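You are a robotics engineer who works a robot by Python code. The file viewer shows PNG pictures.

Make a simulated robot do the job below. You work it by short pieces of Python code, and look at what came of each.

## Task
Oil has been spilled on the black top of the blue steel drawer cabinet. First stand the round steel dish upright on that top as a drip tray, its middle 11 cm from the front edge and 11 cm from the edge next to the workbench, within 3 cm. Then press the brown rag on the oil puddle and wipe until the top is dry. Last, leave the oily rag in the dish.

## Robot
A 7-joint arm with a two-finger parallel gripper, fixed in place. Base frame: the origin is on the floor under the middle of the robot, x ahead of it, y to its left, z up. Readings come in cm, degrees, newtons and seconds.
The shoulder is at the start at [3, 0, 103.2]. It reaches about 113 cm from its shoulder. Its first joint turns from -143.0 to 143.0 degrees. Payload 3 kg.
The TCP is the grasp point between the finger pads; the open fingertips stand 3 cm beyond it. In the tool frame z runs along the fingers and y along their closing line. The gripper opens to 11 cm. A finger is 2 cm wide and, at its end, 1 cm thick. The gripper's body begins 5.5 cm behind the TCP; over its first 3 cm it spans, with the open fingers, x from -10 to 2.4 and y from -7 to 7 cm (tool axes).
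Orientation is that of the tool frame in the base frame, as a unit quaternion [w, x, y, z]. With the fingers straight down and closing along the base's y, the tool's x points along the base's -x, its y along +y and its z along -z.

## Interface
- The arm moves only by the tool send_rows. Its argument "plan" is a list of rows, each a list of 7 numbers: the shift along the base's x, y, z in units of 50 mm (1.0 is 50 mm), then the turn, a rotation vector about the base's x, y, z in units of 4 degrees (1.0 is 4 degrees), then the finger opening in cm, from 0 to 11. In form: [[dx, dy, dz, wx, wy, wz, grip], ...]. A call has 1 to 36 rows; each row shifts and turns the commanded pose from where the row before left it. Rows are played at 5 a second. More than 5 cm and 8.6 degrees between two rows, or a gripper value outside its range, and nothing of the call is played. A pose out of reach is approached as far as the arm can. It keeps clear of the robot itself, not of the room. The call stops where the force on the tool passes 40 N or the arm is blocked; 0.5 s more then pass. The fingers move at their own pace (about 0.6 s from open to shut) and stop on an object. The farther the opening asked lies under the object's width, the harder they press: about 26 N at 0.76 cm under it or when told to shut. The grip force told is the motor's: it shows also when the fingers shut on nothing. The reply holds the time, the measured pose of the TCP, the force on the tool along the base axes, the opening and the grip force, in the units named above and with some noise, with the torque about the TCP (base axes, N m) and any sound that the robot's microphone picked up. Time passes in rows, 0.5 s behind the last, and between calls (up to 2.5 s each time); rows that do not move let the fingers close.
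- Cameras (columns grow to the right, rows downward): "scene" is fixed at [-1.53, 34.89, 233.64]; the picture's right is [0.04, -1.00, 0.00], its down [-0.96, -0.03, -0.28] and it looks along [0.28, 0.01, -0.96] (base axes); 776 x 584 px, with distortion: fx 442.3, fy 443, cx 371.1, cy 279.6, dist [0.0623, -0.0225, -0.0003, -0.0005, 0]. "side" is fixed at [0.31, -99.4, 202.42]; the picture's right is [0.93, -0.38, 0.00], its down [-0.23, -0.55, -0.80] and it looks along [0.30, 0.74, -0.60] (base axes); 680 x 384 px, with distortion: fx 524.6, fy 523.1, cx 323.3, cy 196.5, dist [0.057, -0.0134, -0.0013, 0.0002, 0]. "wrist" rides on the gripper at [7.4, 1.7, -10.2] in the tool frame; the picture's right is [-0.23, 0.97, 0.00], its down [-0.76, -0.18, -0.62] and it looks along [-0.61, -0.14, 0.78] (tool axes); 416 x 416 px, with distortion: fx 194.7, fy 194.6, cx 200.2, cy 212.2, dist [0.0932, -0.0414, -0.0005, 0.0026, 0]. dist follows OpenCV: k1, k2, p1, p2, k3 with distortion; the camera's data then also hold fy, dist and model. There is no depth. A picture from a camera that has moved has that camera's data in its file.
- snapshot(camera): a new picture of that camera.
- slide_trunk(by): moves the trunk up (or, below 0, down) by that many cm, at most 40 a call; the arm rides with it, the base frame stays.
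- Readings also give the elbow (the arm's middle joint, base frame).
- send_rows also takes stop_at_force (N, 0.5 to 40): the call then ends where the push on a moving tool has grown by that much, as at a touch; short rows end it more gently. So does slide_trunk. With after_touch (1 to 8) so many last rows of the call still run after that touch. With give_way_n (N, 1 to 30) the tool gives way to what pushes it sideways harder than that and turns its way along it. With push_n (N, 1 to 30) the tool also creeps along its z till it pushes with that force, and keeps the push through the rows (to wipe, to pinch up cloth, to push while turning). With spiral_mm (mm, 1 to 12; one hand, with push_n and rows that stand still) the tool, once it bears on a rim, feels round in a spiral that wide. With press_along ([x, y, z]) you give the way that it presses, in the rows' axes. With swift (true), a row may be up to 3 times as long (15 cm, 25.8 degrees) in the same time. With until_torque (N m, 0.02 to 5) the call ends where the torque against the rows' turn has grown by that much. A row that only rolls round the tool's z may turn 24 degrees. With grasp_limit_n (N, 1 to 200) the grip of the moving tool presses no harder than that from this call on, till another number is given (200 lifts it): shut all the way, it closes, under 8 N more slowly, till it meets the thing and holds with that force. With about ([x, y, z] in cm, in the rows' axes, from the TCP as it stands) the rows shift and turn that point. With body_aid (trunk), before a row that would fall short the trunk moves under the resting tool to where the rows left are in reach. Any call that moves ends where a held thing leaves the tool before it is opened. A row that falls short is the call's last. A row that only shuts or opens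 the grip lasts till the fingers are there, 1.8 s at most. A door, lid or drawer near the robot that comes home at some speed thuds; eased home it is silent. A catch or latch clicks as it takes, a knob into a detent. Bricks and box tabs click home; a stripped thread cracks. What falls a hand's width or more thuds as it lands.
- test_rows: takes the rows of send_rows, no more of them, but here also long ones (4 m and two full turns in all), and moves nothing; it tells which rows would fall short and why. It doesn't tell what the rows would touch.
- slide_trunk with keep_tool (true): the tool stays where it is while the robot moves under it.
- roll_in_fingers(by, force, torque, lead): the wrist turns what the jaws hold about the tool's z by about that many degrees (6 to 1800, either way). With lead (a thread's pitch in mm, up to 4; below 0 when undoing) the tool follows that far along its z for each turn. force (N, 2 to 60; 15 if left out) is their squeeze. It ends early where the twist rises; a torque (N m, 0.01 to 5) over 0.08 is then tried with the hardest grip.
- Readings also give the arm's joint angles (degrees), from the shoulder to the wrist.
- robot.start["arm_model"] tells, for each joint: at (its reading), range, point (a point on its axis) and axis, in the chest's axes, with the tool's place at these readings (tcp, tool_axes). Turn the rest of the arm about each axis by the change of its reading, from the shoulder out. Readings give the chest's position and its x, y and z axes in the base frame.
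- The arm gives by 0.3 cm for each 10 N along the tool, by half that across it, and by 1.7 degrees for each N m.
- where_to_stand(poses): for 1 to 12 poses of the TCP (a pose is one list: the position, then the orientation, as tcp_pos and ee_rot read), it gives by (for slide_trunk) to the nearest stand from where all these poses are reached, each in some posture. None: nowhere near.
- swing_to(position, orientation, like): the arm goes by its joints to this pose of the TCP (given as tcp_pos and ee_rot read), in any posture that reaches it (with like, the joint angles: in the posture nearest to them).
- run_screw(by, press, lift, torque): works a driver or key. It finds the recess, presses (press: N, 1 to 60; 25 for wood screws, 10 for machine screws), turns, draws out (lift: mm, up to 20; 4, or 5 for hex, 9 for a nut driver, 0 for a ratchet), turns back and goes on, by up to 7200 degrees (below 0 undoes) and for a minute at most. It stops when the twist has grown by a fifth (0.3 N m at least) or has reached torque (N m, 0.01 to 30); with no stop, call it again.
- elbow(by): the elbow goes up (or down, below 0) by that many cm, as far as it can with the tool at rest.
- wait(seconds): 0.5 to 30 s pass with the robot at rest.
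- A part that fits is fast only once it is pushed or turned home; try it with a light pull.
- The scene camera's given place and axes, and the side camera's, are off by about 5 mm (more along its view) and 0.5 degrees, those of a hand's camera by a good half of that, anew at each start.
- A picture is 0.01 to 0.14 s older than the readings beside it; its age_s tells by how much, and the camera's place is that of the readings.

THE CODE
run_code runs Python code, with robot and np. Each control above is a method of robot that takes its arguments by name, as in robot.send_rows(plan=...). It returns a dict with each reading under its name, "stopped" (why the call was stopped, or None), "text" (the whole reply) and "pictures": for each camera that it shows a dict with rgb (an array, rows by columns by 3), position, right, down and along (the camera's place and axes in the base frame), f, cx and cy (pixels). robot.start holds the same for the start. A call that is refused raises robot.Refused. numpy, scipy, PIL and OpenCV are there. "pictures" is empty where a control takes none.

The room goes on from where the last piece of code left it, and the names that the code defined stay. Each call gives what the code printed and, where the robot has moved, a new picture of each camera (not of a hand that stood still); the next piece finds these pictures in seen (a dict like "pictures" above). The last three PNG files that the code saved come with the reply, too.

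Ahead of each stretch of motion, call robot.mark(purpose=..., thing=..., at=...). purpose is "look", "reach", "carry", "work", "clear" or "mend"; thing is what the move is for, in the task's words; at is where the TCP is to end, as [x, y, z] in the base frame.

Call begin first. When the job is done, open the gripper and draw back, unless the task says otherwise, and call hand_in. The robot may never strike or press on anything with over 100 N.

Request:
begin()

```text
The code runs in /workdir/runs/start0.
time: 0.0
tcp_pos: [58.75, -6.11, 124.4]
ee_rot: [0.0, 0.0, 1.0, -0.001]
contact_force: [-0.6, 0.0, -0.1]
wrist_torque: [-0.02, -0.01, -0.02]
grip_width: 11.01
finger_force: 0.0
joint angles: [4.8, 9.9, 1.0, 15.5, -1.7, 29.4, -5.7]
elbow: [35.58, -3.62, 154.32]
trunk travel left (down, up): [-41.0, 8.0]
chest position: [0.06, 0.03, 111.58]
chest axes: [[1.0, 0.0004, -0.0006], [-0.0004, 1.0, 0.0], [0.0006, 0.0, 1.0]]
at 0 s; pictures: scene, wrist, side
```

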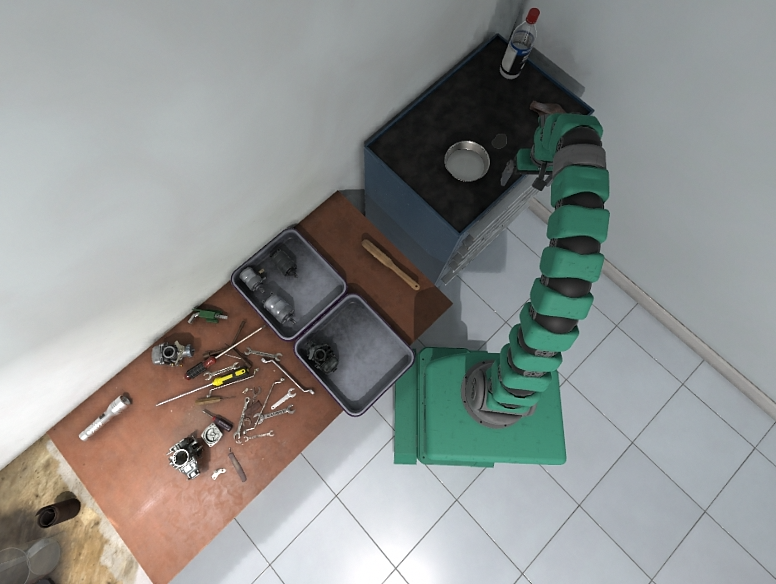

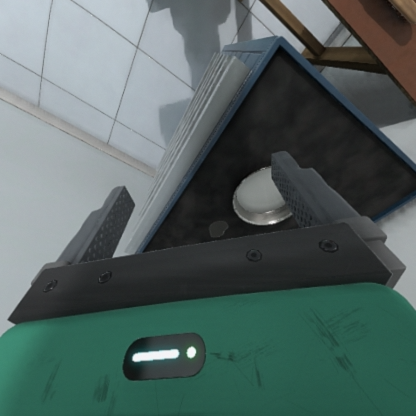

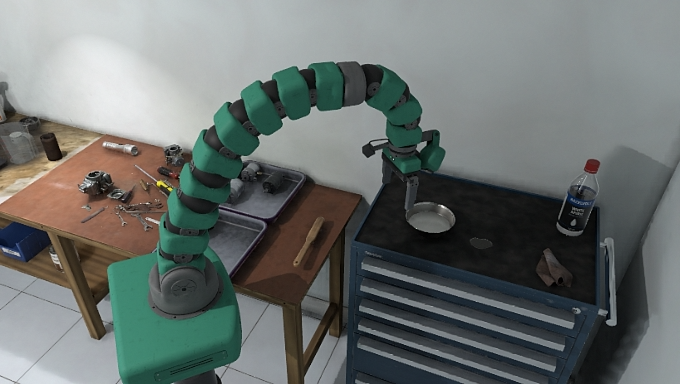

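```python
import cv2, pickle
from PIL import Image
print(robot.start.keys())
print(robot.start['arm_model'])
P0=robot.start['pictures']
for k,p in P0.items():
    print(k,{a:b for a,b in p.items() if a!='rgb'})
def crop(p,box,s,name,gain=1.0,gamma=1.0):
    im=p['rgb'] if isinstance(p,dict) else p
    x0,y0,x1,y1=box
    c=im[y0:y1,x0:x1].astype(np.float32)/255
    c=cv2.resize(c,None,fx=s,fy=s,interpolation=cv2.INTER_CUBIC)
    c=np.clip(np.clip(c,0,1)**gamma*gain,0,1)
    Image.fromarray((c*255).astype(np.uint8)).save(name)
crop(P0['scene'],(350,0,630,300),4,'a.png',gamma=0.7)
crop(P0['side'],(340,140,640,340),4,'b.png',gamma=0.7)
crop(P0['wrist'],(100,0,416,280),3,'c.png',gamma=0.7)
```

```text
dict_keys(['stopped', 'text', 'time', 'tcp_pos', 'ee_rot', 'contact_force', 'wrist_torque', 'grip_width', 'finger_force', 'joint angles', 'elbow', 'trunk travel left (down, up)', 'chest position', 'chest axes', 'pictures', 'arm_model'])
{'at': [4.78, 9.94, 1.0, 15.48, -1.74, 29.43, -5.71], 'range': [[-141.0, 141.0], [-24.0, 37.0], [-36.0, 36.0], [-17.0, 37.0], [-164.0, 164.0], [-39.0, 39.0], [-172.0, 172.0]], 'point': [[2.94, 0.0, -8.35], [6.6, -0.31, 14.01], [13.71, -1.03, 26.5], [35.51, -3.74, 43.04], [42.67, -4.46, 42.83], [58.6, -6.05, 32.65], [58.6, -6.05, 26.65]], 'axis': [[0.0006, 0.0, -1.0], [0.2501, 2.9896, 0.0001], [1.73, -0.1447, -0.9931], [0.4025, 3.9778, 0.1217], [0.9946, -0.0997, -0.0297], [0.2993, 2.985, 0.0001], [0.0003, 0.0, -1.0]], 'slides': [False, False, False, False, False, False, False], 'tcp': [58.61, -6.05, 13.15], 'tool_axes': [[-1.0, 0.0003, -0.0003], [0.0003, 1.0, 0.0], [0.0003, 0.0, -1.0]]}
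scene {'position': array([ -1.53,  34.89, 233.64]), 'right': array([ 0.0351, -0.9994,  0.    ]), 'down': array([-0.9599, -0.0337, -0.2784]), 'along': array([ 0.2782,  0.0098, -0.9605]), 'f': 442.3, 'cx': 371.1, 'cy': 279.6, 'fy': 443.0, 'dist': array([ 0.0623, -0.0225, -0.0003, -0.0005,  0.    ]), 'model': 'radial', 'age_s': 0.101}
wrist {'position': array([ 51.38,  -4.28, 134.61]), 'right': array([2.275e-01, 9.738e-01, 3.000e-04]), 'down': array([ 0.7619, -0.1782,  0.6228]), 'along': array([ 0.6066, -0.1414, -0.7824]), 'f': 194.7, 'cx': 200.2, 'cy': 212.2, 'fy': 194.6, 'dist': array([ 0.0932, -0.0414, -0.0005,  0.0026,  0.    ]), 'model': 'radial', 'age_s': 0.025}
side {'position': array([  0.31, -99.4 , 202.42]), 'right': array([ 0.9253, -0.3793,  0.    ]), 'down': array([-0.227 , -0.5538, -0.8011]), 'along': array([ 0.3039,  0.7412, -0.5985]), 'f': 524.6, 'cx': 323.3, 'cy': 196.5, 'fy': 523.1, 'dist': array([ 0.057 , -0.0134, -0.0013,  0.0002,  0.    ]), 'model': 'radial', 'age_s': 0.053}
at 0 s; pictures: a.png, b.png, c.png
```

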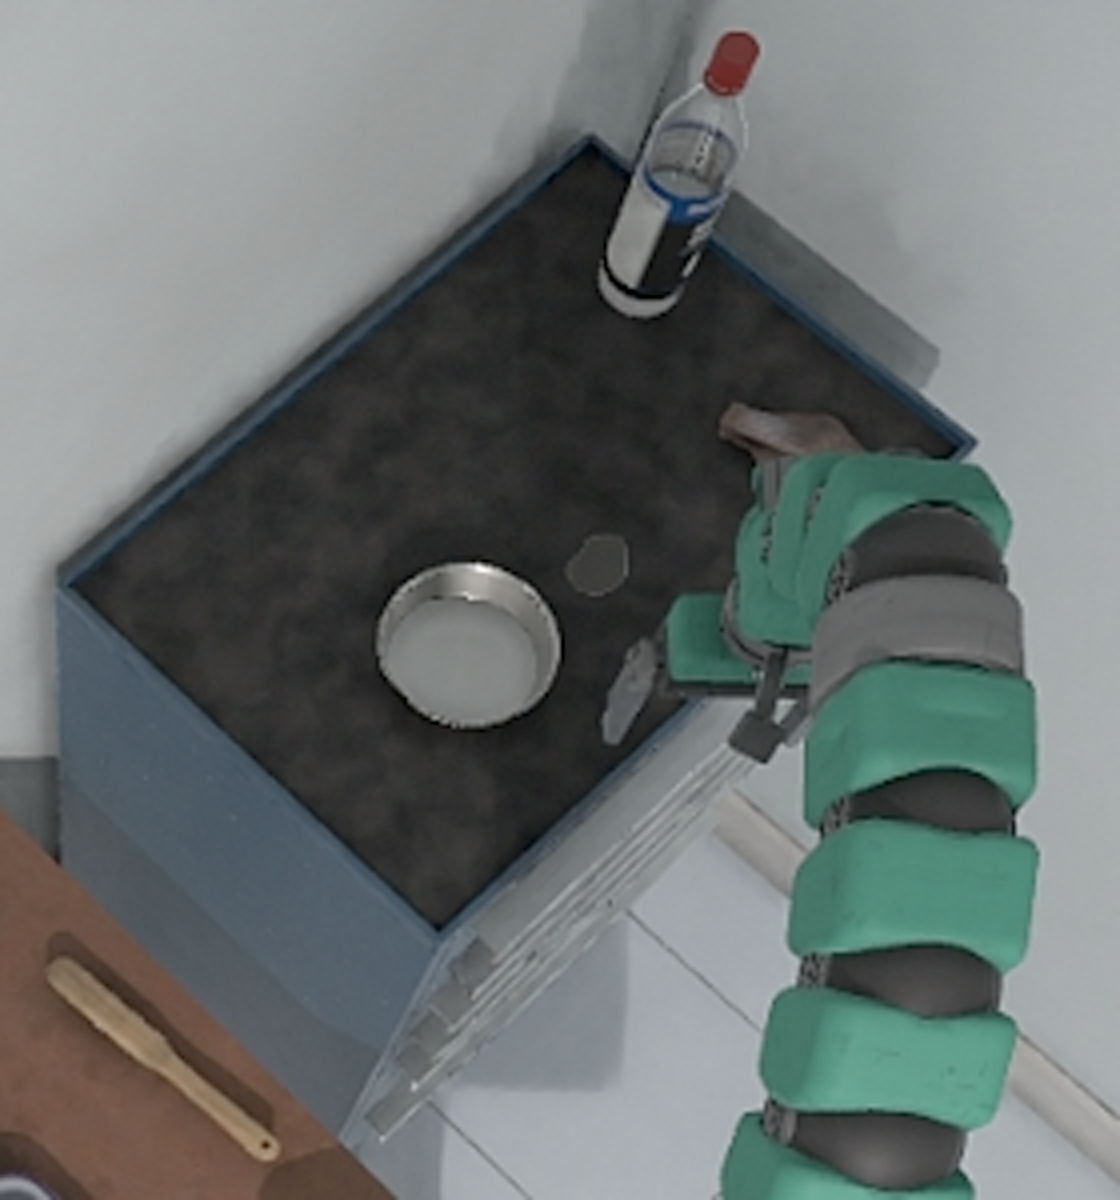

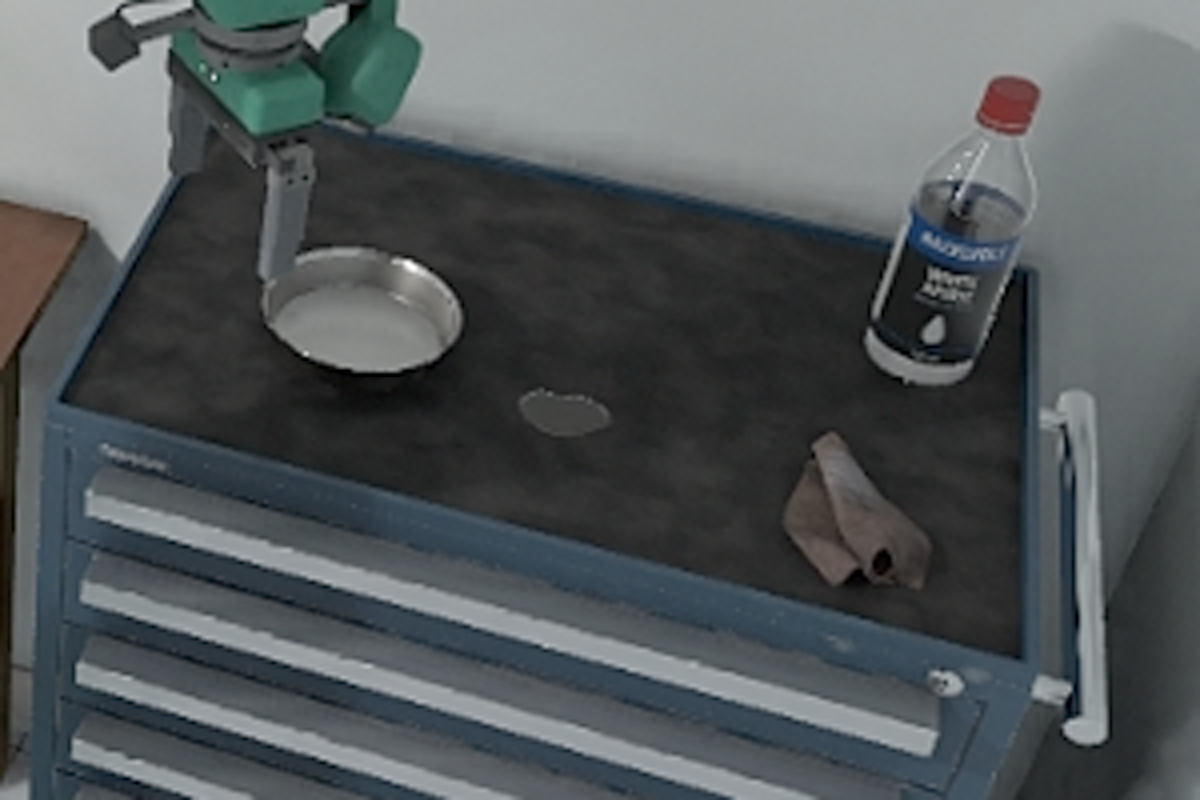

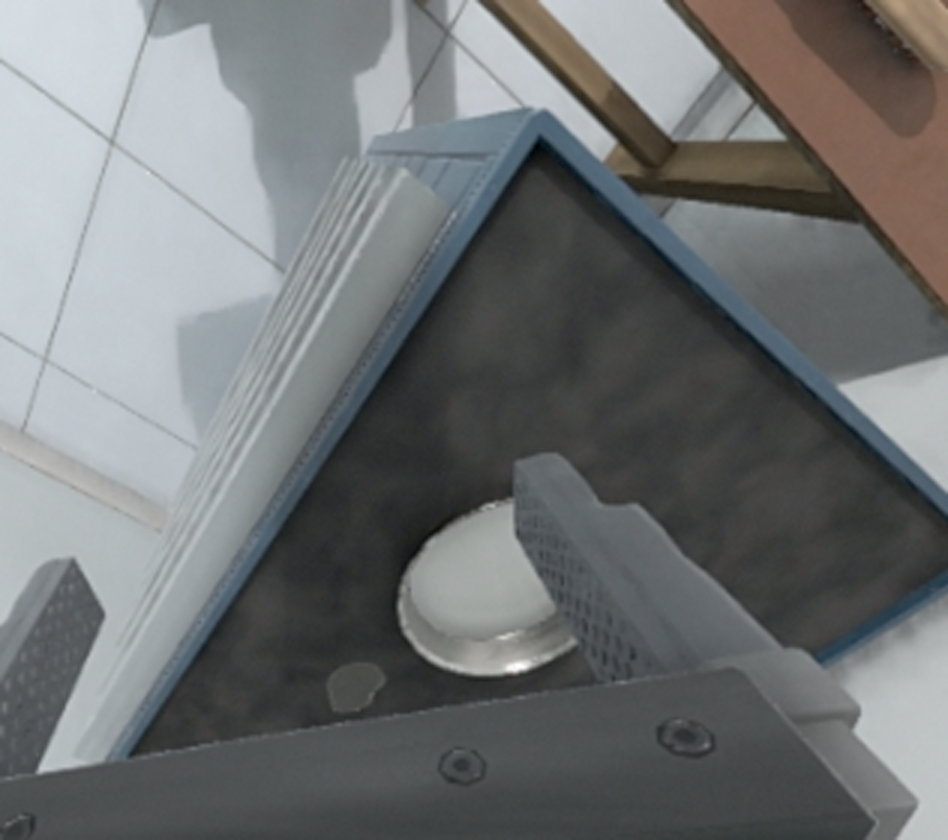

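```python
def ray(p,u,v):
    K=np.array([[p['f'],0,p['cx']],[0,p.get('fy',p['f']),p['cy']],[0,0,1]])
    x,y=cv2.undistortPoints(np.array([[[u,v]]],float),K,np.array(p['dist']))[0,0]
    d=x*np.array(p['right'])+y*np.array(p['down'])+np.array(p['along'])
    return np.array(p['position'],float),d/np.linalg.norm(d)
def onz(p,u,v,z):
    o,d=ray(p,u,v); return o+d*(z-o[2])/d[2]
def proj(p,X):
    X=np.atleast_2d(np.array(X,float))
    R=np.array([p['right'],p['down'],p['along']]);Y=(X-p['position'])@R.T
    K=np.array([[p['f'],0,p['cx']],[0,p.get('fy',p['f']),p['cy']],[0,0,1]])
    return cv2.projectPoints(Y,np.zeros(3),np.zeros(3),K,np.array(p['dist']))[0][:,0]
def tri(obs):
    A=np.zeros((3,3));b=np.zeros(3);rs=[]
    for p,u,v in obs:
        o,d=ray(p,u,v);M=np.eye(3)-np.outer(d,d);A+=M;b+=M@o;rs.append((o,M))
    X=np.linalg.solve(A,b)
    return X,[round(float(np.linalg.norm(M@(X-o))),2) for o,M in rs]
def un(box,s,u,v): return (box[0]+(u+.5)/s-.5, box[1]+(v+.5)/s-.5)
A=lambda u,v:(P0['scene'],*un((350,0),4,u,v))
B=lambda u,v:(P0['side'],*un((340,140),4,u,v))
C=lambda u,v:(P0['wrist'],*un((100,0),3,u,v))
np.set_printoptions(precision=2,suppress=True)
print('FL',tri([A(439,931),B(62,402),C(540,140)]))
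print('FL',tri([A(439,931),B(62,402)]))
print('BR',tri([A(592,143),B(1028,272)]))
print('FR',tri([A(966,443),B(1026,660)]))
print('puddle',tri([A(598,565),B(564,414),C(355,686)]))
print('puddle',tri([A(598,565),B(564,414)]))
print('dish',tri([A(468,644),B(363,310)]))
print('rag tip',tri([A(733,408),B(829,434)]))
print('cap',tri([A(737,48),B(1014,90)]))
```

```text
FL (array([54.42,  7.25, 96.99]), [0.95, 0.1, 0.89])
FL (array([55.03,  7.64, 96.59]), [0.41, 0.41])
BR (array([133.88,  -7.52,  96.91]), [0.54, 0.54])
FR (array([102.36, -39.14,  96.89]), [0.54, 0.54])
puddle (array([89.8 , -7.33, 95.42]), [1.11, 0.38, 1.19])
puddle (array([90.22, -6.94, 95.72]), [0.55, 0.55])
dish (array([79.7 ,  5.45, 99.76]), [0.51, 0.51])
rag tip (array([104.18, -18.37,  98.6 ]), [0.58, 0.58])
cap (array([119.21, -11.57, 120.65]), [0.65, 0.65])
at 0 s; pictures: none, as the robot has not moved
```

```python
for z in (96,96.8):
    print(z)
    for n,o in dict(FL=A(439,931),BL=A(68,585),BR=A(592,143),FR=A(966,443),sFL=B(62,402),sFR=B(1026,660),sBR=B(1028,272),wFL=C(540,140),wF=C(135,752),wL=C(945,530),pud=A(598,565),spud=B(564,414),wpud=C(355,686)).items():
        print(n,onz(*o,z))
def ortho(p,z,x0,x1,y0,y1,s,gamma=0.7):
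    xs=np.arange(x1,x0,-1/s);ys=np.arange(y1,y0,-1/s)
    X,Y=np.meshgrid(xs,ys,indexing='ij')
    uv=proj(p,np.c_[X.ravel(),Y.ravel(),np.full(X.size,z)]).reshape(*X.shape,2).astype(np.float32)
    im=cv2.remap(p['rgb'],uv[...,0],uv[...,1],cv2.INTER_CUBIC)
    im=((im/255.)**gamma*255).astype(np.uint8).copy()
    for x in range(int(np.ceil(x0/5)*5),int(x1)+1,5):
        r=int((x1-x)*s);cv2.putText(im,str(x),(0,r+4),0,0.4,(255,255,0),1)
        for y in range(int(np.ceil(y0/5)*5),int(y1)+1,5):
            c=int((y1-y)*s);cv2.circle(im,(c,r),1,(255,255,0),-1)
    for y in range(int(np.ceil(y0/5)*5),int(y1)+1,5):
        cv2.putText(im,str(y),(int((y1-y)*s)-8,10),0,0.4,(255,255,0),1)
    return im
Image.fromarray(np.hstack([ortho(P0[k],99.7,65,95,-10,20,18) for k in P0])).save('a.png')
Image.fromarray(np.hstack([ortho(P0[k],97,85,115,-40,-10,20) for k in ('scene','side')])).save('b.png')
crop(P0['side'],(395,190,505,260),10,'c.png',gamma=0.5)
```

```text
96
FL [55.72  7.46 96.  ]
BL [87.3  39.59 96.  ]
BR [135.54  -8.    96.  ]
FR [103.7  -39.88  96.  ]
sFL [54.87  8.1  96.  ]
sFR [102.47 -38.76  96.  ]
sBR [134.18  -6.98  96.  ]
wFL [53.69  7.1  96.  ]
wF [ 91.67 -30.64  96.  ]
wL [82.19 34.78 96.  ]
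pud [90.69 -7.02 96.  ]
spud [89.27 -7.4  96.  ]
wpud [87.85 -7.84 96.  ]
96.8
FL [55.39  7.62 96.8 ]
BL [86.78 39.56 96.8 ]
BR [134.75  -7.75  96.8 ]
FR [103.09 -39.44  96.8 ]
sFL [54.46  7.29 96.8 ]
sFR [101.7  -39.22  96.8 ]
sBR [133.17  -7.68  96.8 ]
wFL [53.64  6.86 96.8 ]
wF [ 90.84 -30.1   96.8 ]
wL [81.56 33.98 96.8 ]
pud [90.15 -6.77 96.8 ]
spud [88.6  -8.09 96.8 ]
wpud [87.1  -7.76 96.8 ]
at 0 s; pictures: a.png, b.png, c.png
```

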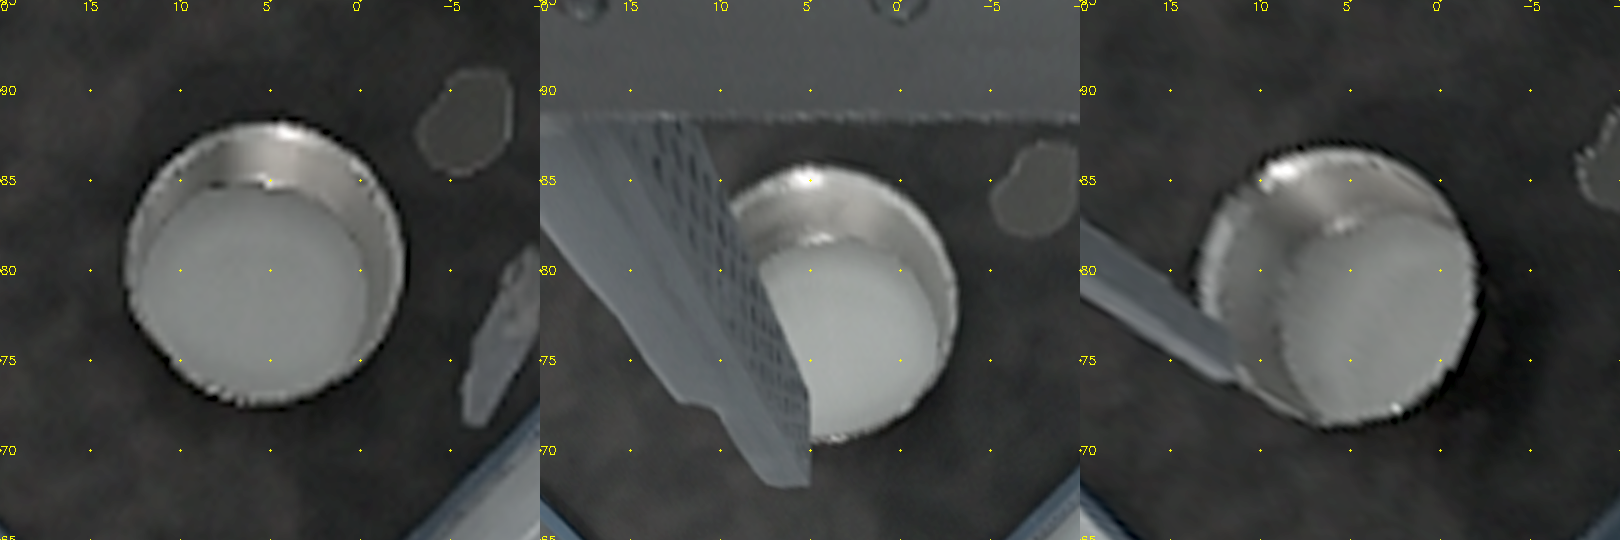

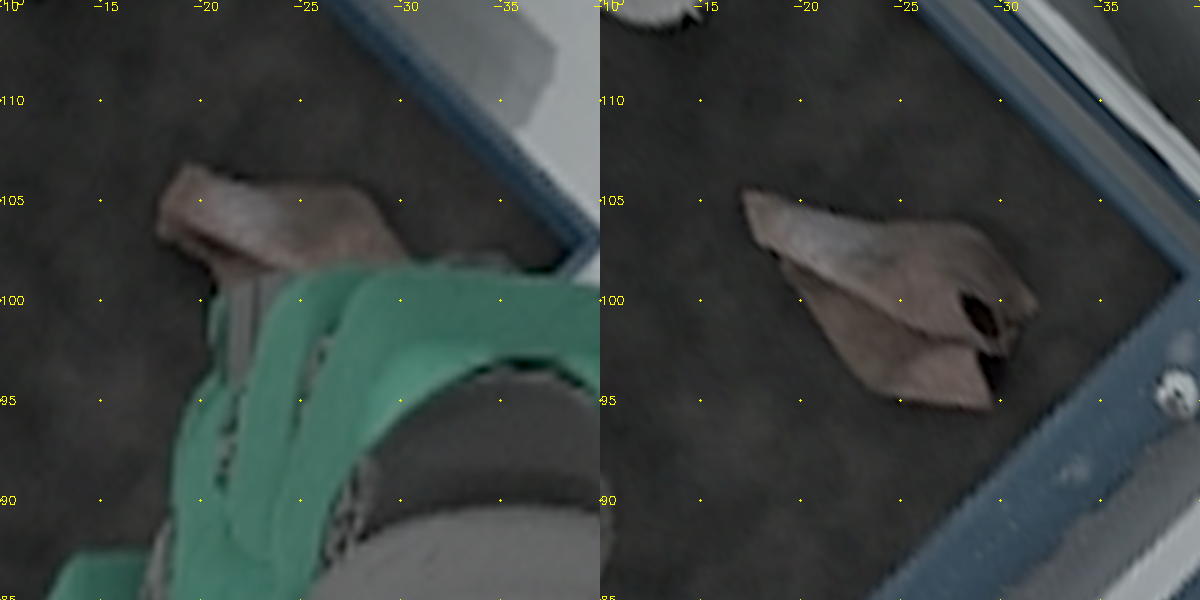

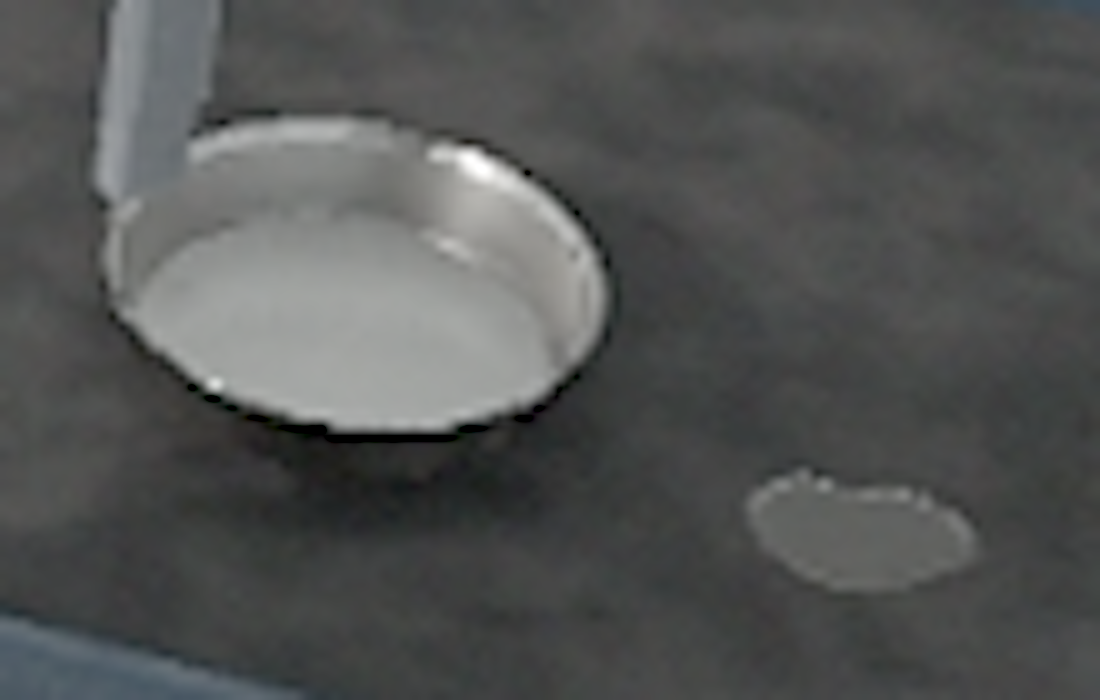

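```python
from scipy.spatial.transform import Rotation as Rot
def Rq(q): return Rot.from_quat([q[1],q[2],q[3],q[0]])
def tips(r):
    R=Rq(r['ee_rot']).as_matrix();t=np.array(r['tcp_pos']);w=r['grip_width']/2
    return np.array([t+R@np.array([x,s*(w+y),3]) for s in(1,-1) for x in(-1,1) for y in(0,1)])
def cropm(p,box,s,pts=None,gamma=0.7,col=(255,0,0)):
    x0,y0,x1,y1=box
    c=cv2.resize(p['rgb'][y0:y1,x0:x1],None,fx=s,fy=s,interpolation=cv2.INTER_CUBIC)
    c=((c/255.)**gamma*255).astype(np.uint8).copy()
    if pts is not None:
        for u,v in proj(p,pts):
            cv2.circle(c,(int(round((u-x0+.5)*s-.5)),int(round((v-y0+.5)*s-.5))),2,col,-1)
    return c
def sv(im,n): Image.fromarray(im).save(n)
T=tips(robot.start)
sv(cropm(P0['scene'],(485,140,565,200),12,T),'a.png')
sv(cropm(P0['side'],(360,140,450,230),10,T),'b.png')
sv(cropm(P0['wrist'],(60,120,360,280),4,T),'c.png')
```

```text
at 0 s; pictures: a.png, b.png, c.png
```

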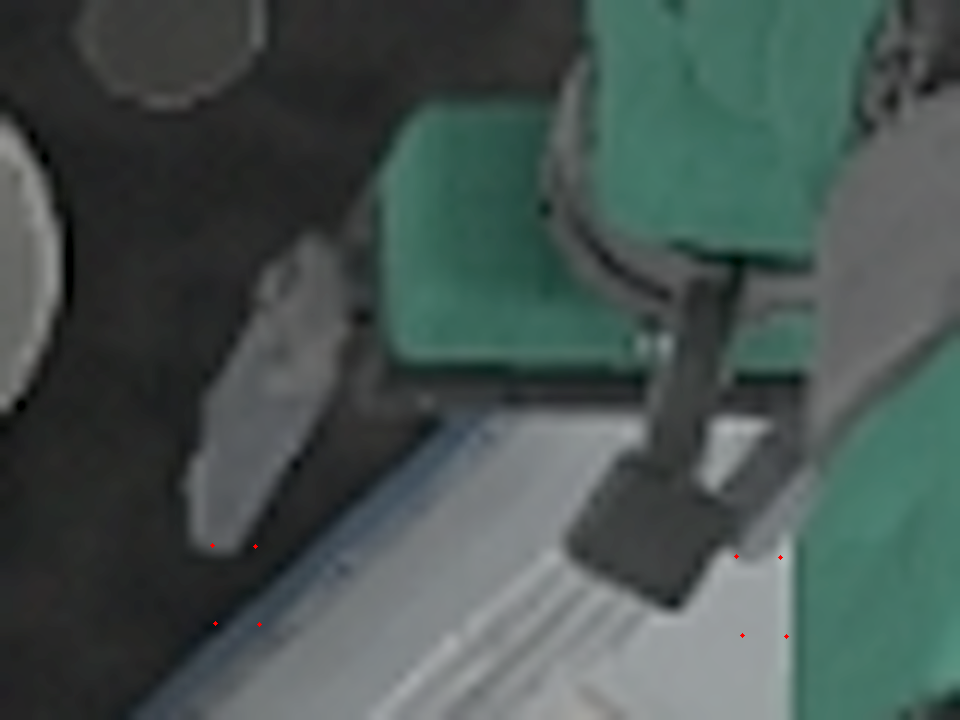

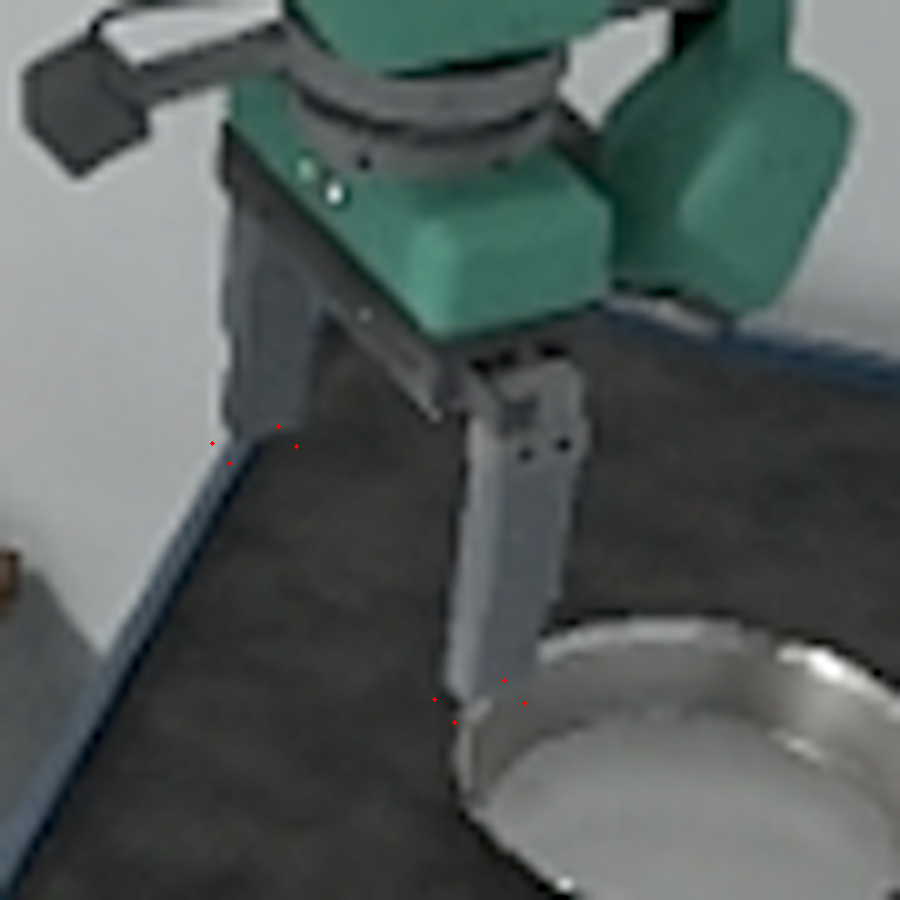

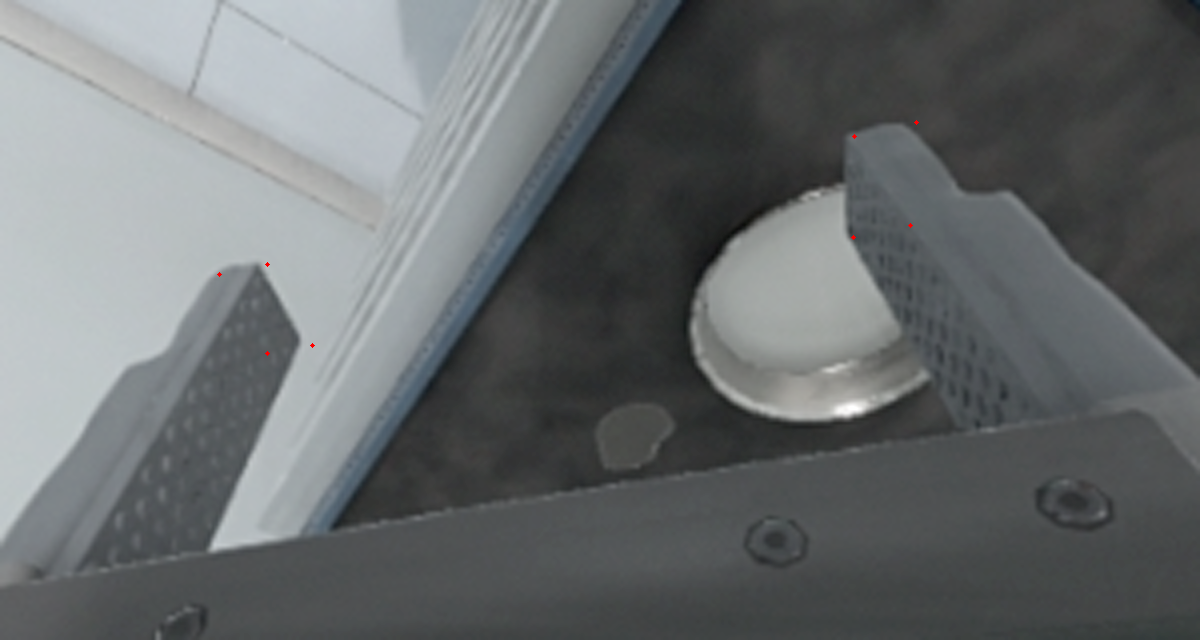

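```python
from scipy.optimize import least_squares
def corr(p,d):
    q=dict(p);R=np.array([p['right'],p['down'],p['along']])
    R2=Rot.from_rotvec(np.radians(d[3:])).as_matrix()@R
    q['right'],q['down'],q['along']=R2
    q['position']=np.array(p['position'])+R.T@d[:3]
    return q
cams=['scene','side','wrist']
print(T)
known=[('scene',P0['scene'],T[3],un((485,140),12,194,553)),('scene',P0['scene'],T[2],un((485,140),12,236,555)),
 ('side',P0['side'],T[7],un((360,140),10,467,708)),('side',P0['side'],T[6],un((360,140),10,446,688)),('side',P0['side'],T[0],un((360,140),10,307,430)),('side',P0['side'],T[3],un((360,140),10,225,430)),
 ('wrist',P0['wrist'],T[2],un((60,120),4,846,136)),('wrist',P0['wrist'],T[0],un((60,120),4,846,234)),('wrist',P0['wrist'],T[6],un((60,120),4,258,263)),('wrist',P0['wrist'],T[4],un((60,120),4,301,341))]
for c,p,X,uv in known: print(c,np.array(uv)-proj(p,X)[0])
a=lambda u,v:('scene',P0['scene'],un((350,0),4,u,v))
b=lambda u,v:('side',P0['side'],un((340,140),4,u,v))
c_=lambda u,v:('wrist',P0['wrist'],un((100,0),3,u,v))
ties=dict(FL=[a(439,931),b(62,402),c_(540,138)],BR=[a(592,143),b(1028,272)],FR=[a(966,443),b(1026,660)],pud=[a(598,565),b(564,414),c_(355,686)],dish=[a(468,644),b(363,310)],cap=[a(737,48),b(1014,90)])
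def ba(known,ties):
    names=list(ties)
    X0=np.array([tri([(p,*uv) for c,p,uv in ties[n]])[0] for n in names])
    def res(x):
        D=dict(zip(cams,x[:18].reshape(3,6)));X=x[18:].reshape(-1,3);r=[]
        for c in cams: r+=list(D[c]/(0.3 if c=='wrist' else 0.5))
        for c,p,Y,uv in known: r+=list((proj(corr(p,D[c]),Y)[0]-uv)/0.8)
        for n,Y in zip(names,X):
            for c,p,uv in ties[n]: r+=list((proj(corr(p,D[c]),Y)[0]-uv)/0.5)
        i=[names.index(n) for n in('FL','BR','FR')]
        r+=list((X[i,2]-X[i,2].mean())/0.1)
        return np.array(r)
    s=least_squares(res,np.r_[np.zeros(18),X0.ravel()])
    D=dict(zip(cams,s.x[:18].reshape(3,6)));X=dict(zip(names,s.x[18:].reshape(-1,3)))
    print(s.cost,np.abs(s.fun).max());print(D);print(X)
    return D,X
D,XX=ba(known,ties)
cp=lambda P:{k:corr(P[k],D[k]) for k in P}
Q0=cp(P0)
sv(np.hstack([ortho(Q0[k],XX['dish'][2],65,95,-10,20,18) for k in Q0]),'a.png')
```

```text
[[ 59.75  -0.61 121.39]
 [ 59.75   0.39 121.39]
 [ 57.75  -0.61 121.39]
 [ 57.75   0.39 121.39]
 [ 59.75 -11.62 121.41]
 [ 59.75 -12.62 121.41]
 [ 57.75 -11.62 121.41]
 [ 57.75 -12.62 121.41]]
scene [-1.76 -5.81]
scene [-1.9  -5.73]
side [ 1.34 -1.4 ]
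side [ 1.23 -1.11]
side [ 1.09 -1.62]
side [ 1.34 -1.27]
wrist [-2.04 -0.01]
wrist [-1.82 -0.74]
wrist [-2.37 -0.19]
wrist [-2.76 -0.93]
4.4178168249021486 1.0987360036221834
{'scene': array([ 0.22,  0.14,  0.39,  0.55, -0.16, -0.22]), 'side': array([-0.03, -0.01, -0.33,  0.12,  0.15, -0.31]), 'wrist': array([ 0.13, -0.02,  0.04,  0.2 , -0.14,  0.04])}
{'FL': array([53.73,  7.04, 96.68]), 'BR': array([131.85,  -8.4 ,  96.68]), 'FR': array([100.63, -39.72,  96.7 ]), 'pud': array([88.6 , -7.65, 95.59]), 'dish': array([78.25,  4.75, 99.71]), 'cap': array([117.56, -12.35, 120.26])}
at 0 s; pictures: a.png
```

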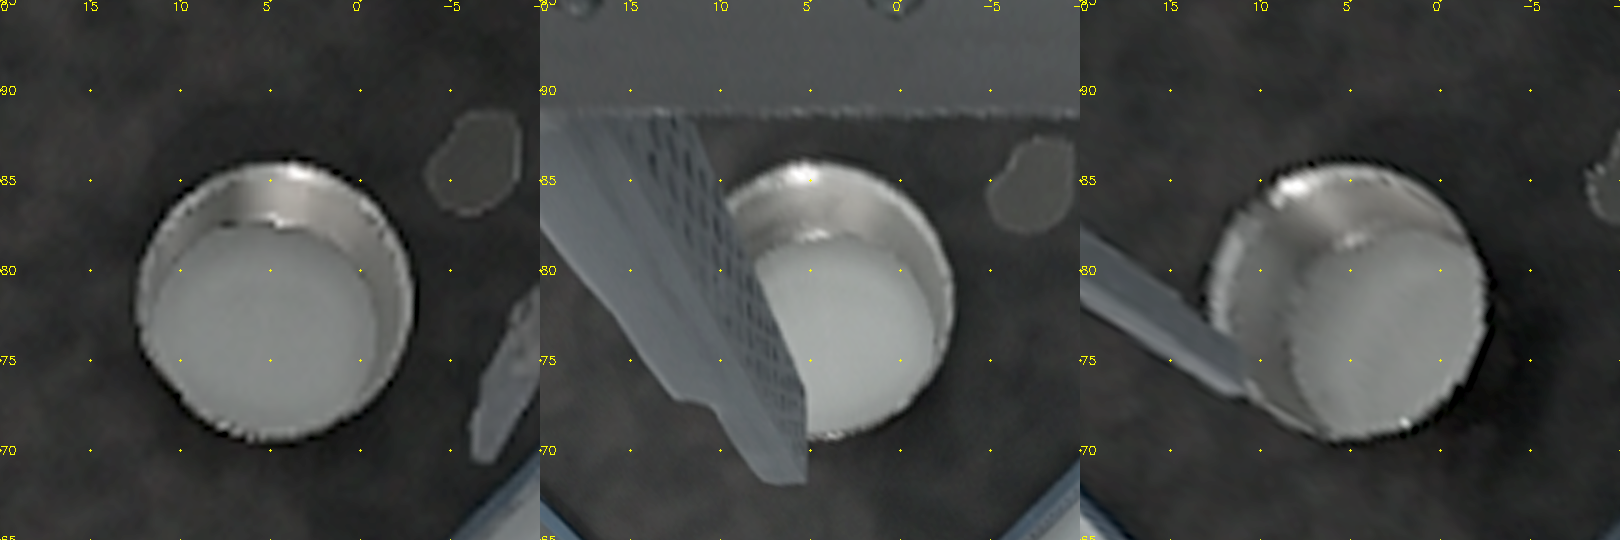

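```python
from scipy.interpolate import PchipInterpolator
from scipy.spatial.transform import Slerp
DOWN=Rot.from_quat([0,1,0,0])
def ori(yaw=0,rx=0,ry=0): return Rot.from_euler('z',yaw,degrees=True)*Rot.from_euler('x',rx,degrees=True)*Rot.from_euler('y',ry,degrees=True)*DOWN
last=robot.start; G=11.0
def rows_to(way,R1=None,g=None,step=3.5,astep=6,n=None,start=None,ease=True):
    p0=np.array(last['tcp_pos'],float) if start is None else np.array(start[0],float)
    R0=Rq(last['ee_rot']) if start is None else start[1]
    W=np.vstack([p0,np.atleast_2d(np.array(way,float))])
    s=np.r_[0,np.cumsum(np.linalg.norm(np.diff(W,axis=0),axis=1)+1e-6)]
    f=PchipInterpolator(s/s[-1],W)
    rv=np.zeros(3) if R1 is None else np.degrees((R1*R0.inv()).as_rotvec())
    k=1.3 if ease else 1
    if n is None: n=max(2,int(np.ceil(k*max(s[-1]/step,np.linalg.norm(rv)/astep))))
    t=np.linspace(0,1,n+1);e=0.4*t+0.6*(3*t**2-2*t**3) if ease else t
    P=f(e);g1=G if g is None else g
    return [[*((P[i+1]-P[i])/5),*(rv*(e[i+1]-e[i])/4),G+(g1-G)*min(1,t[i+1]*1.5)] for i in range(n)]
def send(rows,**kw):
    global last,G
    rows=[[float(v) for v in r] for r in rows]
    last=robot.send_rows(plan=rows,**kw);G=rows[-1][6]
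    print(last['text']);return last
Rd=ori(0,12)
grasp=np.array([78.3,-2.65,99.95]);zt=Rd.apply([0,0,1])
pre=grasp-6.5*zt
rows=rows_to([[71,-5.3,116.5],pre],Rd,4.0)
print(robot.test_rows(plan=[[float(v) for v in r] for r in rows])['text'])
q=lambda R:[float(v) for v in np.roll(R.as_quat(),1)]
for yaw in (0,-45,-90,60,90):
    print(yaw,robot.where_to_stand(poses=[[100,-25,98.5,*q(ori(yaw))],[88.6,-7.6,99,*q(ori(yaw))],[69,7,110,*q(ori(yaw))]])['text'])
```

```text
every row is in reach
0 by: None
-45 by: None
-90 by: None
60 by: None
90 by: None
at 0 s; pictures: scene, wrist, side
```

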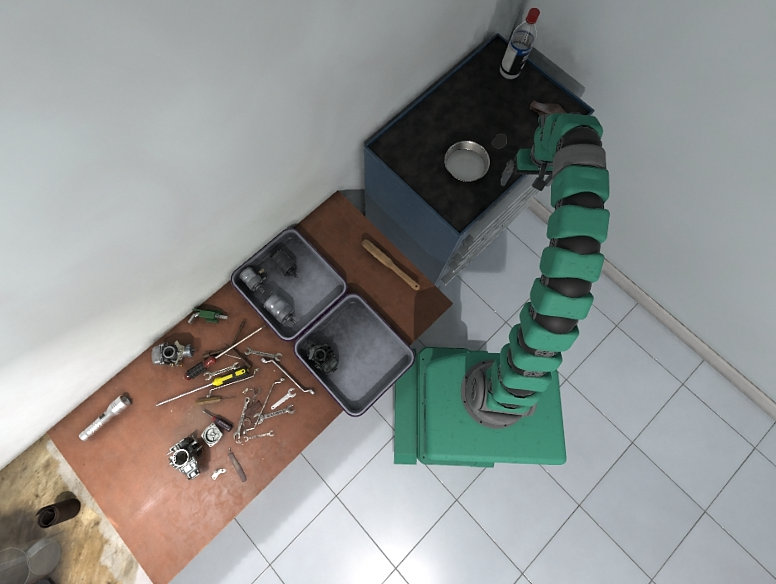

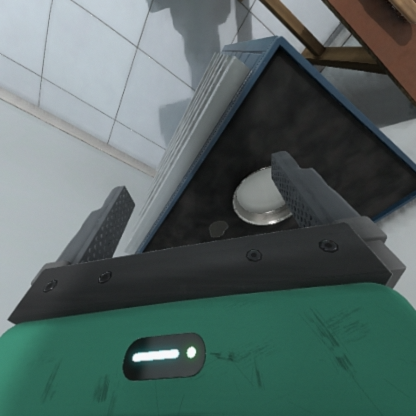

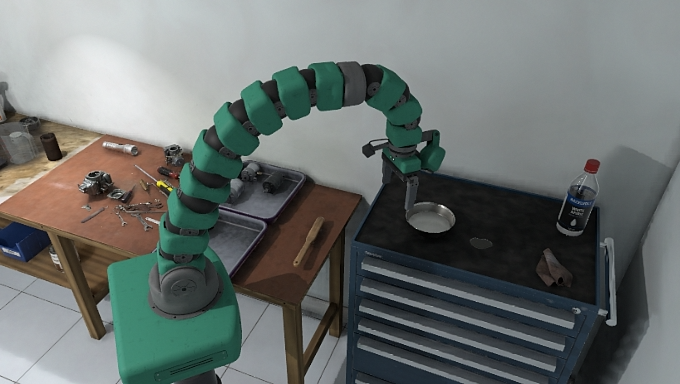

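```python
def lean(pos,tilt,roll=0):
    az=np.degrees(np.arctan2(pos[1],pos[0]-3))
    return Rot.from_euler('z',az,degrees=True)*Rot.from_euler('y',-tilt,degrees=True)*Rot.from_euler('z',roll,degrees=True)*DOWN
def wts(pos,R): return robot.where_to_stand(poses=[[*[float(v) for v in pos],*q(R)]])['by']
for pos in ([100,-25,98.5],[98,-25,98.5],[88.6,-7.6,99],[93,-8,99],[69,7,110],[69,7,100]):
    print(pos,[(t,wts(pos,lean(pos,t))) for t in (0,5,10,15,20,25,30,40)])
print(wts(grasp,Rd),wts([69,0,100],Rd))
```

```text
[100, -25, 98.5] [(0, None), (5, None), (10, None), (15, None), (20, None), (25, None), (30, None), (40, None)]
[98, -25, 98.5] [(0, None), (5, None), (10, None), (15, None), (20, None), (25, None), (30, None), (40, None)]
[88.6, -7.6, 99] [(0, None), (5, None), (10, None), (15, None), (20, None), (25, 0.0), (30, 0.0), (40, 0.0)]
[93, -8, 99] [(0, None), (5, None), (10, None), (15, None), (20, None), (25, None), (30, None), (40, 0.0)]
[69, 7, 110] [(0, 0.0), (5, 0.0), (10, 0.0), (15, 0.0), (20, 0.0), (25, 0.0), (30, 0.0), (40, 0.0)]
[69, 7, 100] [(0, 0.0), (5, 0.0), (10, 0.0), (15, 0.0), (20, 0.0), (25, 0.0), (30, 0.0), (40, 0.0)]
0.0 0.0
at 0 s; pictures: scene, wrist, side
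```

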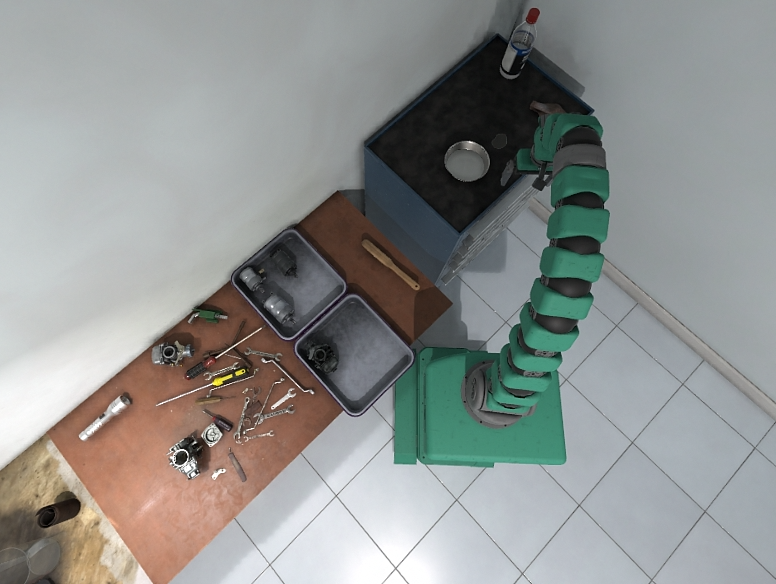

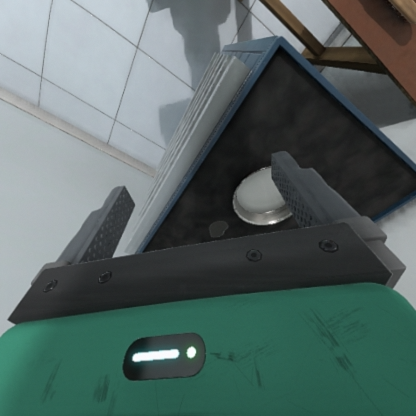

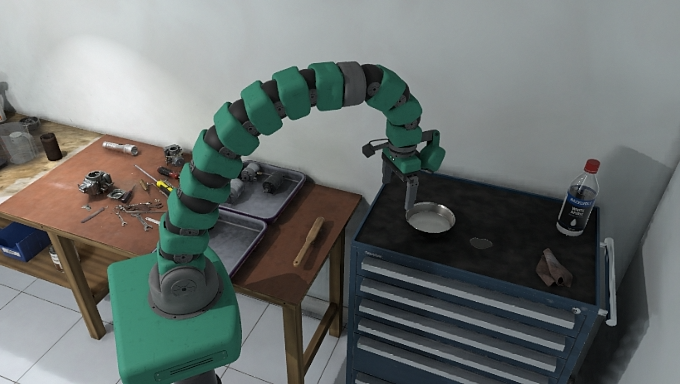

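```python
def longrows(seq):
    p=np.array(last['tcp_pos'],float);R=Rq(last['ee_rot']);out=[]
    for p1,R1 in seq:
        p1=np.array(p1,float)
        out.append([float(v) for v in [*((p1-p)/5),*(np.degrees((R1*R.inv()).as_rotvec())/4),G]]);p,R=p1,R1
    return out
def tst(seq): return robot.test_rows(plan=longrows(seq))['text']
for pos,ts in (([88.6,-7.6,99],(0,10,20,30)),([99,-25,98.5],(0,20,30,40,50,60))):
    for t in ts:
        print(pos,t,tst([(np.array(pos)+[-5,0,8],lean(pos,t)),(pos,lean(pos,t))]))
for pos in ([100,-25,98.5],[97,-24,98.5]):
    print(pos,[(t,wts(pos,lean(pos,t))) for t in (45,50,55,60,70,80)])
```

```text
[88.6, -7.6, 99] 0 would fall short: row 1, 2 (row 1: joint 6 at its end (1 is at the shoulder); short by 7.3 cm and 2.0 degrees; no clear posture reaches the last pose from here; it does with the tool turned by [-3.0, -30.0, 0.0] degrees about the base axes; with body_aid the robot looks for a place from which the rows are in reach)
[88.6, -7.6, 99] 10 would fall short: row 1, 2 (row 1: the arm can't take that pose from this posture; short by 1.2 cm and 0.0 degrees; no clear posture reaches the last pose from here; it does with the tool turned by [-1.0, -15.0, 0.0] degrees about the base axes; with body_aid the robot looks for a place from which the rows are in reach)
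[88.6, -7.6, 99] 20 would fall short: row 2 (row 2: the arm can't take that pose from this posture; short by 1.2 cm and 0.0 degrees; no clear posture reaches the last pose from here; it does with the tool turned by [9.0, -11.0, 4.0] degrees about the base axes; with body_aid the robot looks for a place from which the rows are in reach)
[88.6, -7.6, 99] 30 every row is in reach
[99, -25, 98.5] 0 would fall short: row 1, 2 (row 1: joint 6 at its end (1 is at the shoulder); short by 24.1 cm and 8.0 degrees; no clear posture reaches the last pose from here; with body_aid the robot looks for a place from which the rows are in reach)
[99, -25, 98.5] 20 would fall short: row 1, 2 (row 1: the arm can't take that pose from this posture; short by 16.3 cm and 9.0 degrees; no clear posture reaches the last pose from here; with body_aid the robot looks for a place from which the rows are in reach)
[99, -25, 98.5] 30 would fall short: row 1, 2 (row 1: the arm can't take that pose from this posture; short by 10.7 cm and 8.0 degrees; no clear posture reaches the last pose from here; with body_aid the robot looks for a place from which the rows are in reach)
[99, -25, 98.5] 40 would fall short: row 1, 2 (row 1: the arm can't take that pose from this posture; short by 4.1 cm and 4.0 degrees; no clear posture reaches the last pose from here; with body_aid the robot looks for a place from which the rows are in reach)
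[99, -25, 98.5] 50 would fall short: row 2 (row 2: the arm can't take that pose from this posture; short by 7.2 cm and 0.0 degrees; no clear posture reaches the last pose from here; it does with the tool turned by [-8.0, -29.0, 0.0] degrees about the base axes; with body_aid the robot looks for a place from which the rows are in reach)
[99, -25, 98.5] 60 would fall short: row 2 (row 2: the arm can't take that pose from this posture; short by 2.8 cm and 0.0 degrees; no clear posture reaches the last pose from here; it does with the tool turned by [-4.0, -15.0, 0.0] degrees about the base axes; with body_aid the robot looks for a place from which the rows are in reach)
[100, -25, 98.5] [(45, None), (50, None), (55, None), (60, None), (70, None), (80, -10.0)]
[97, -24, 98.5] [(45, None), (50, None), (55, None), (60, 0.0), (70, 0.0), (80, 0.0)]
at 0 s; pictures: scene, wrist, side
```

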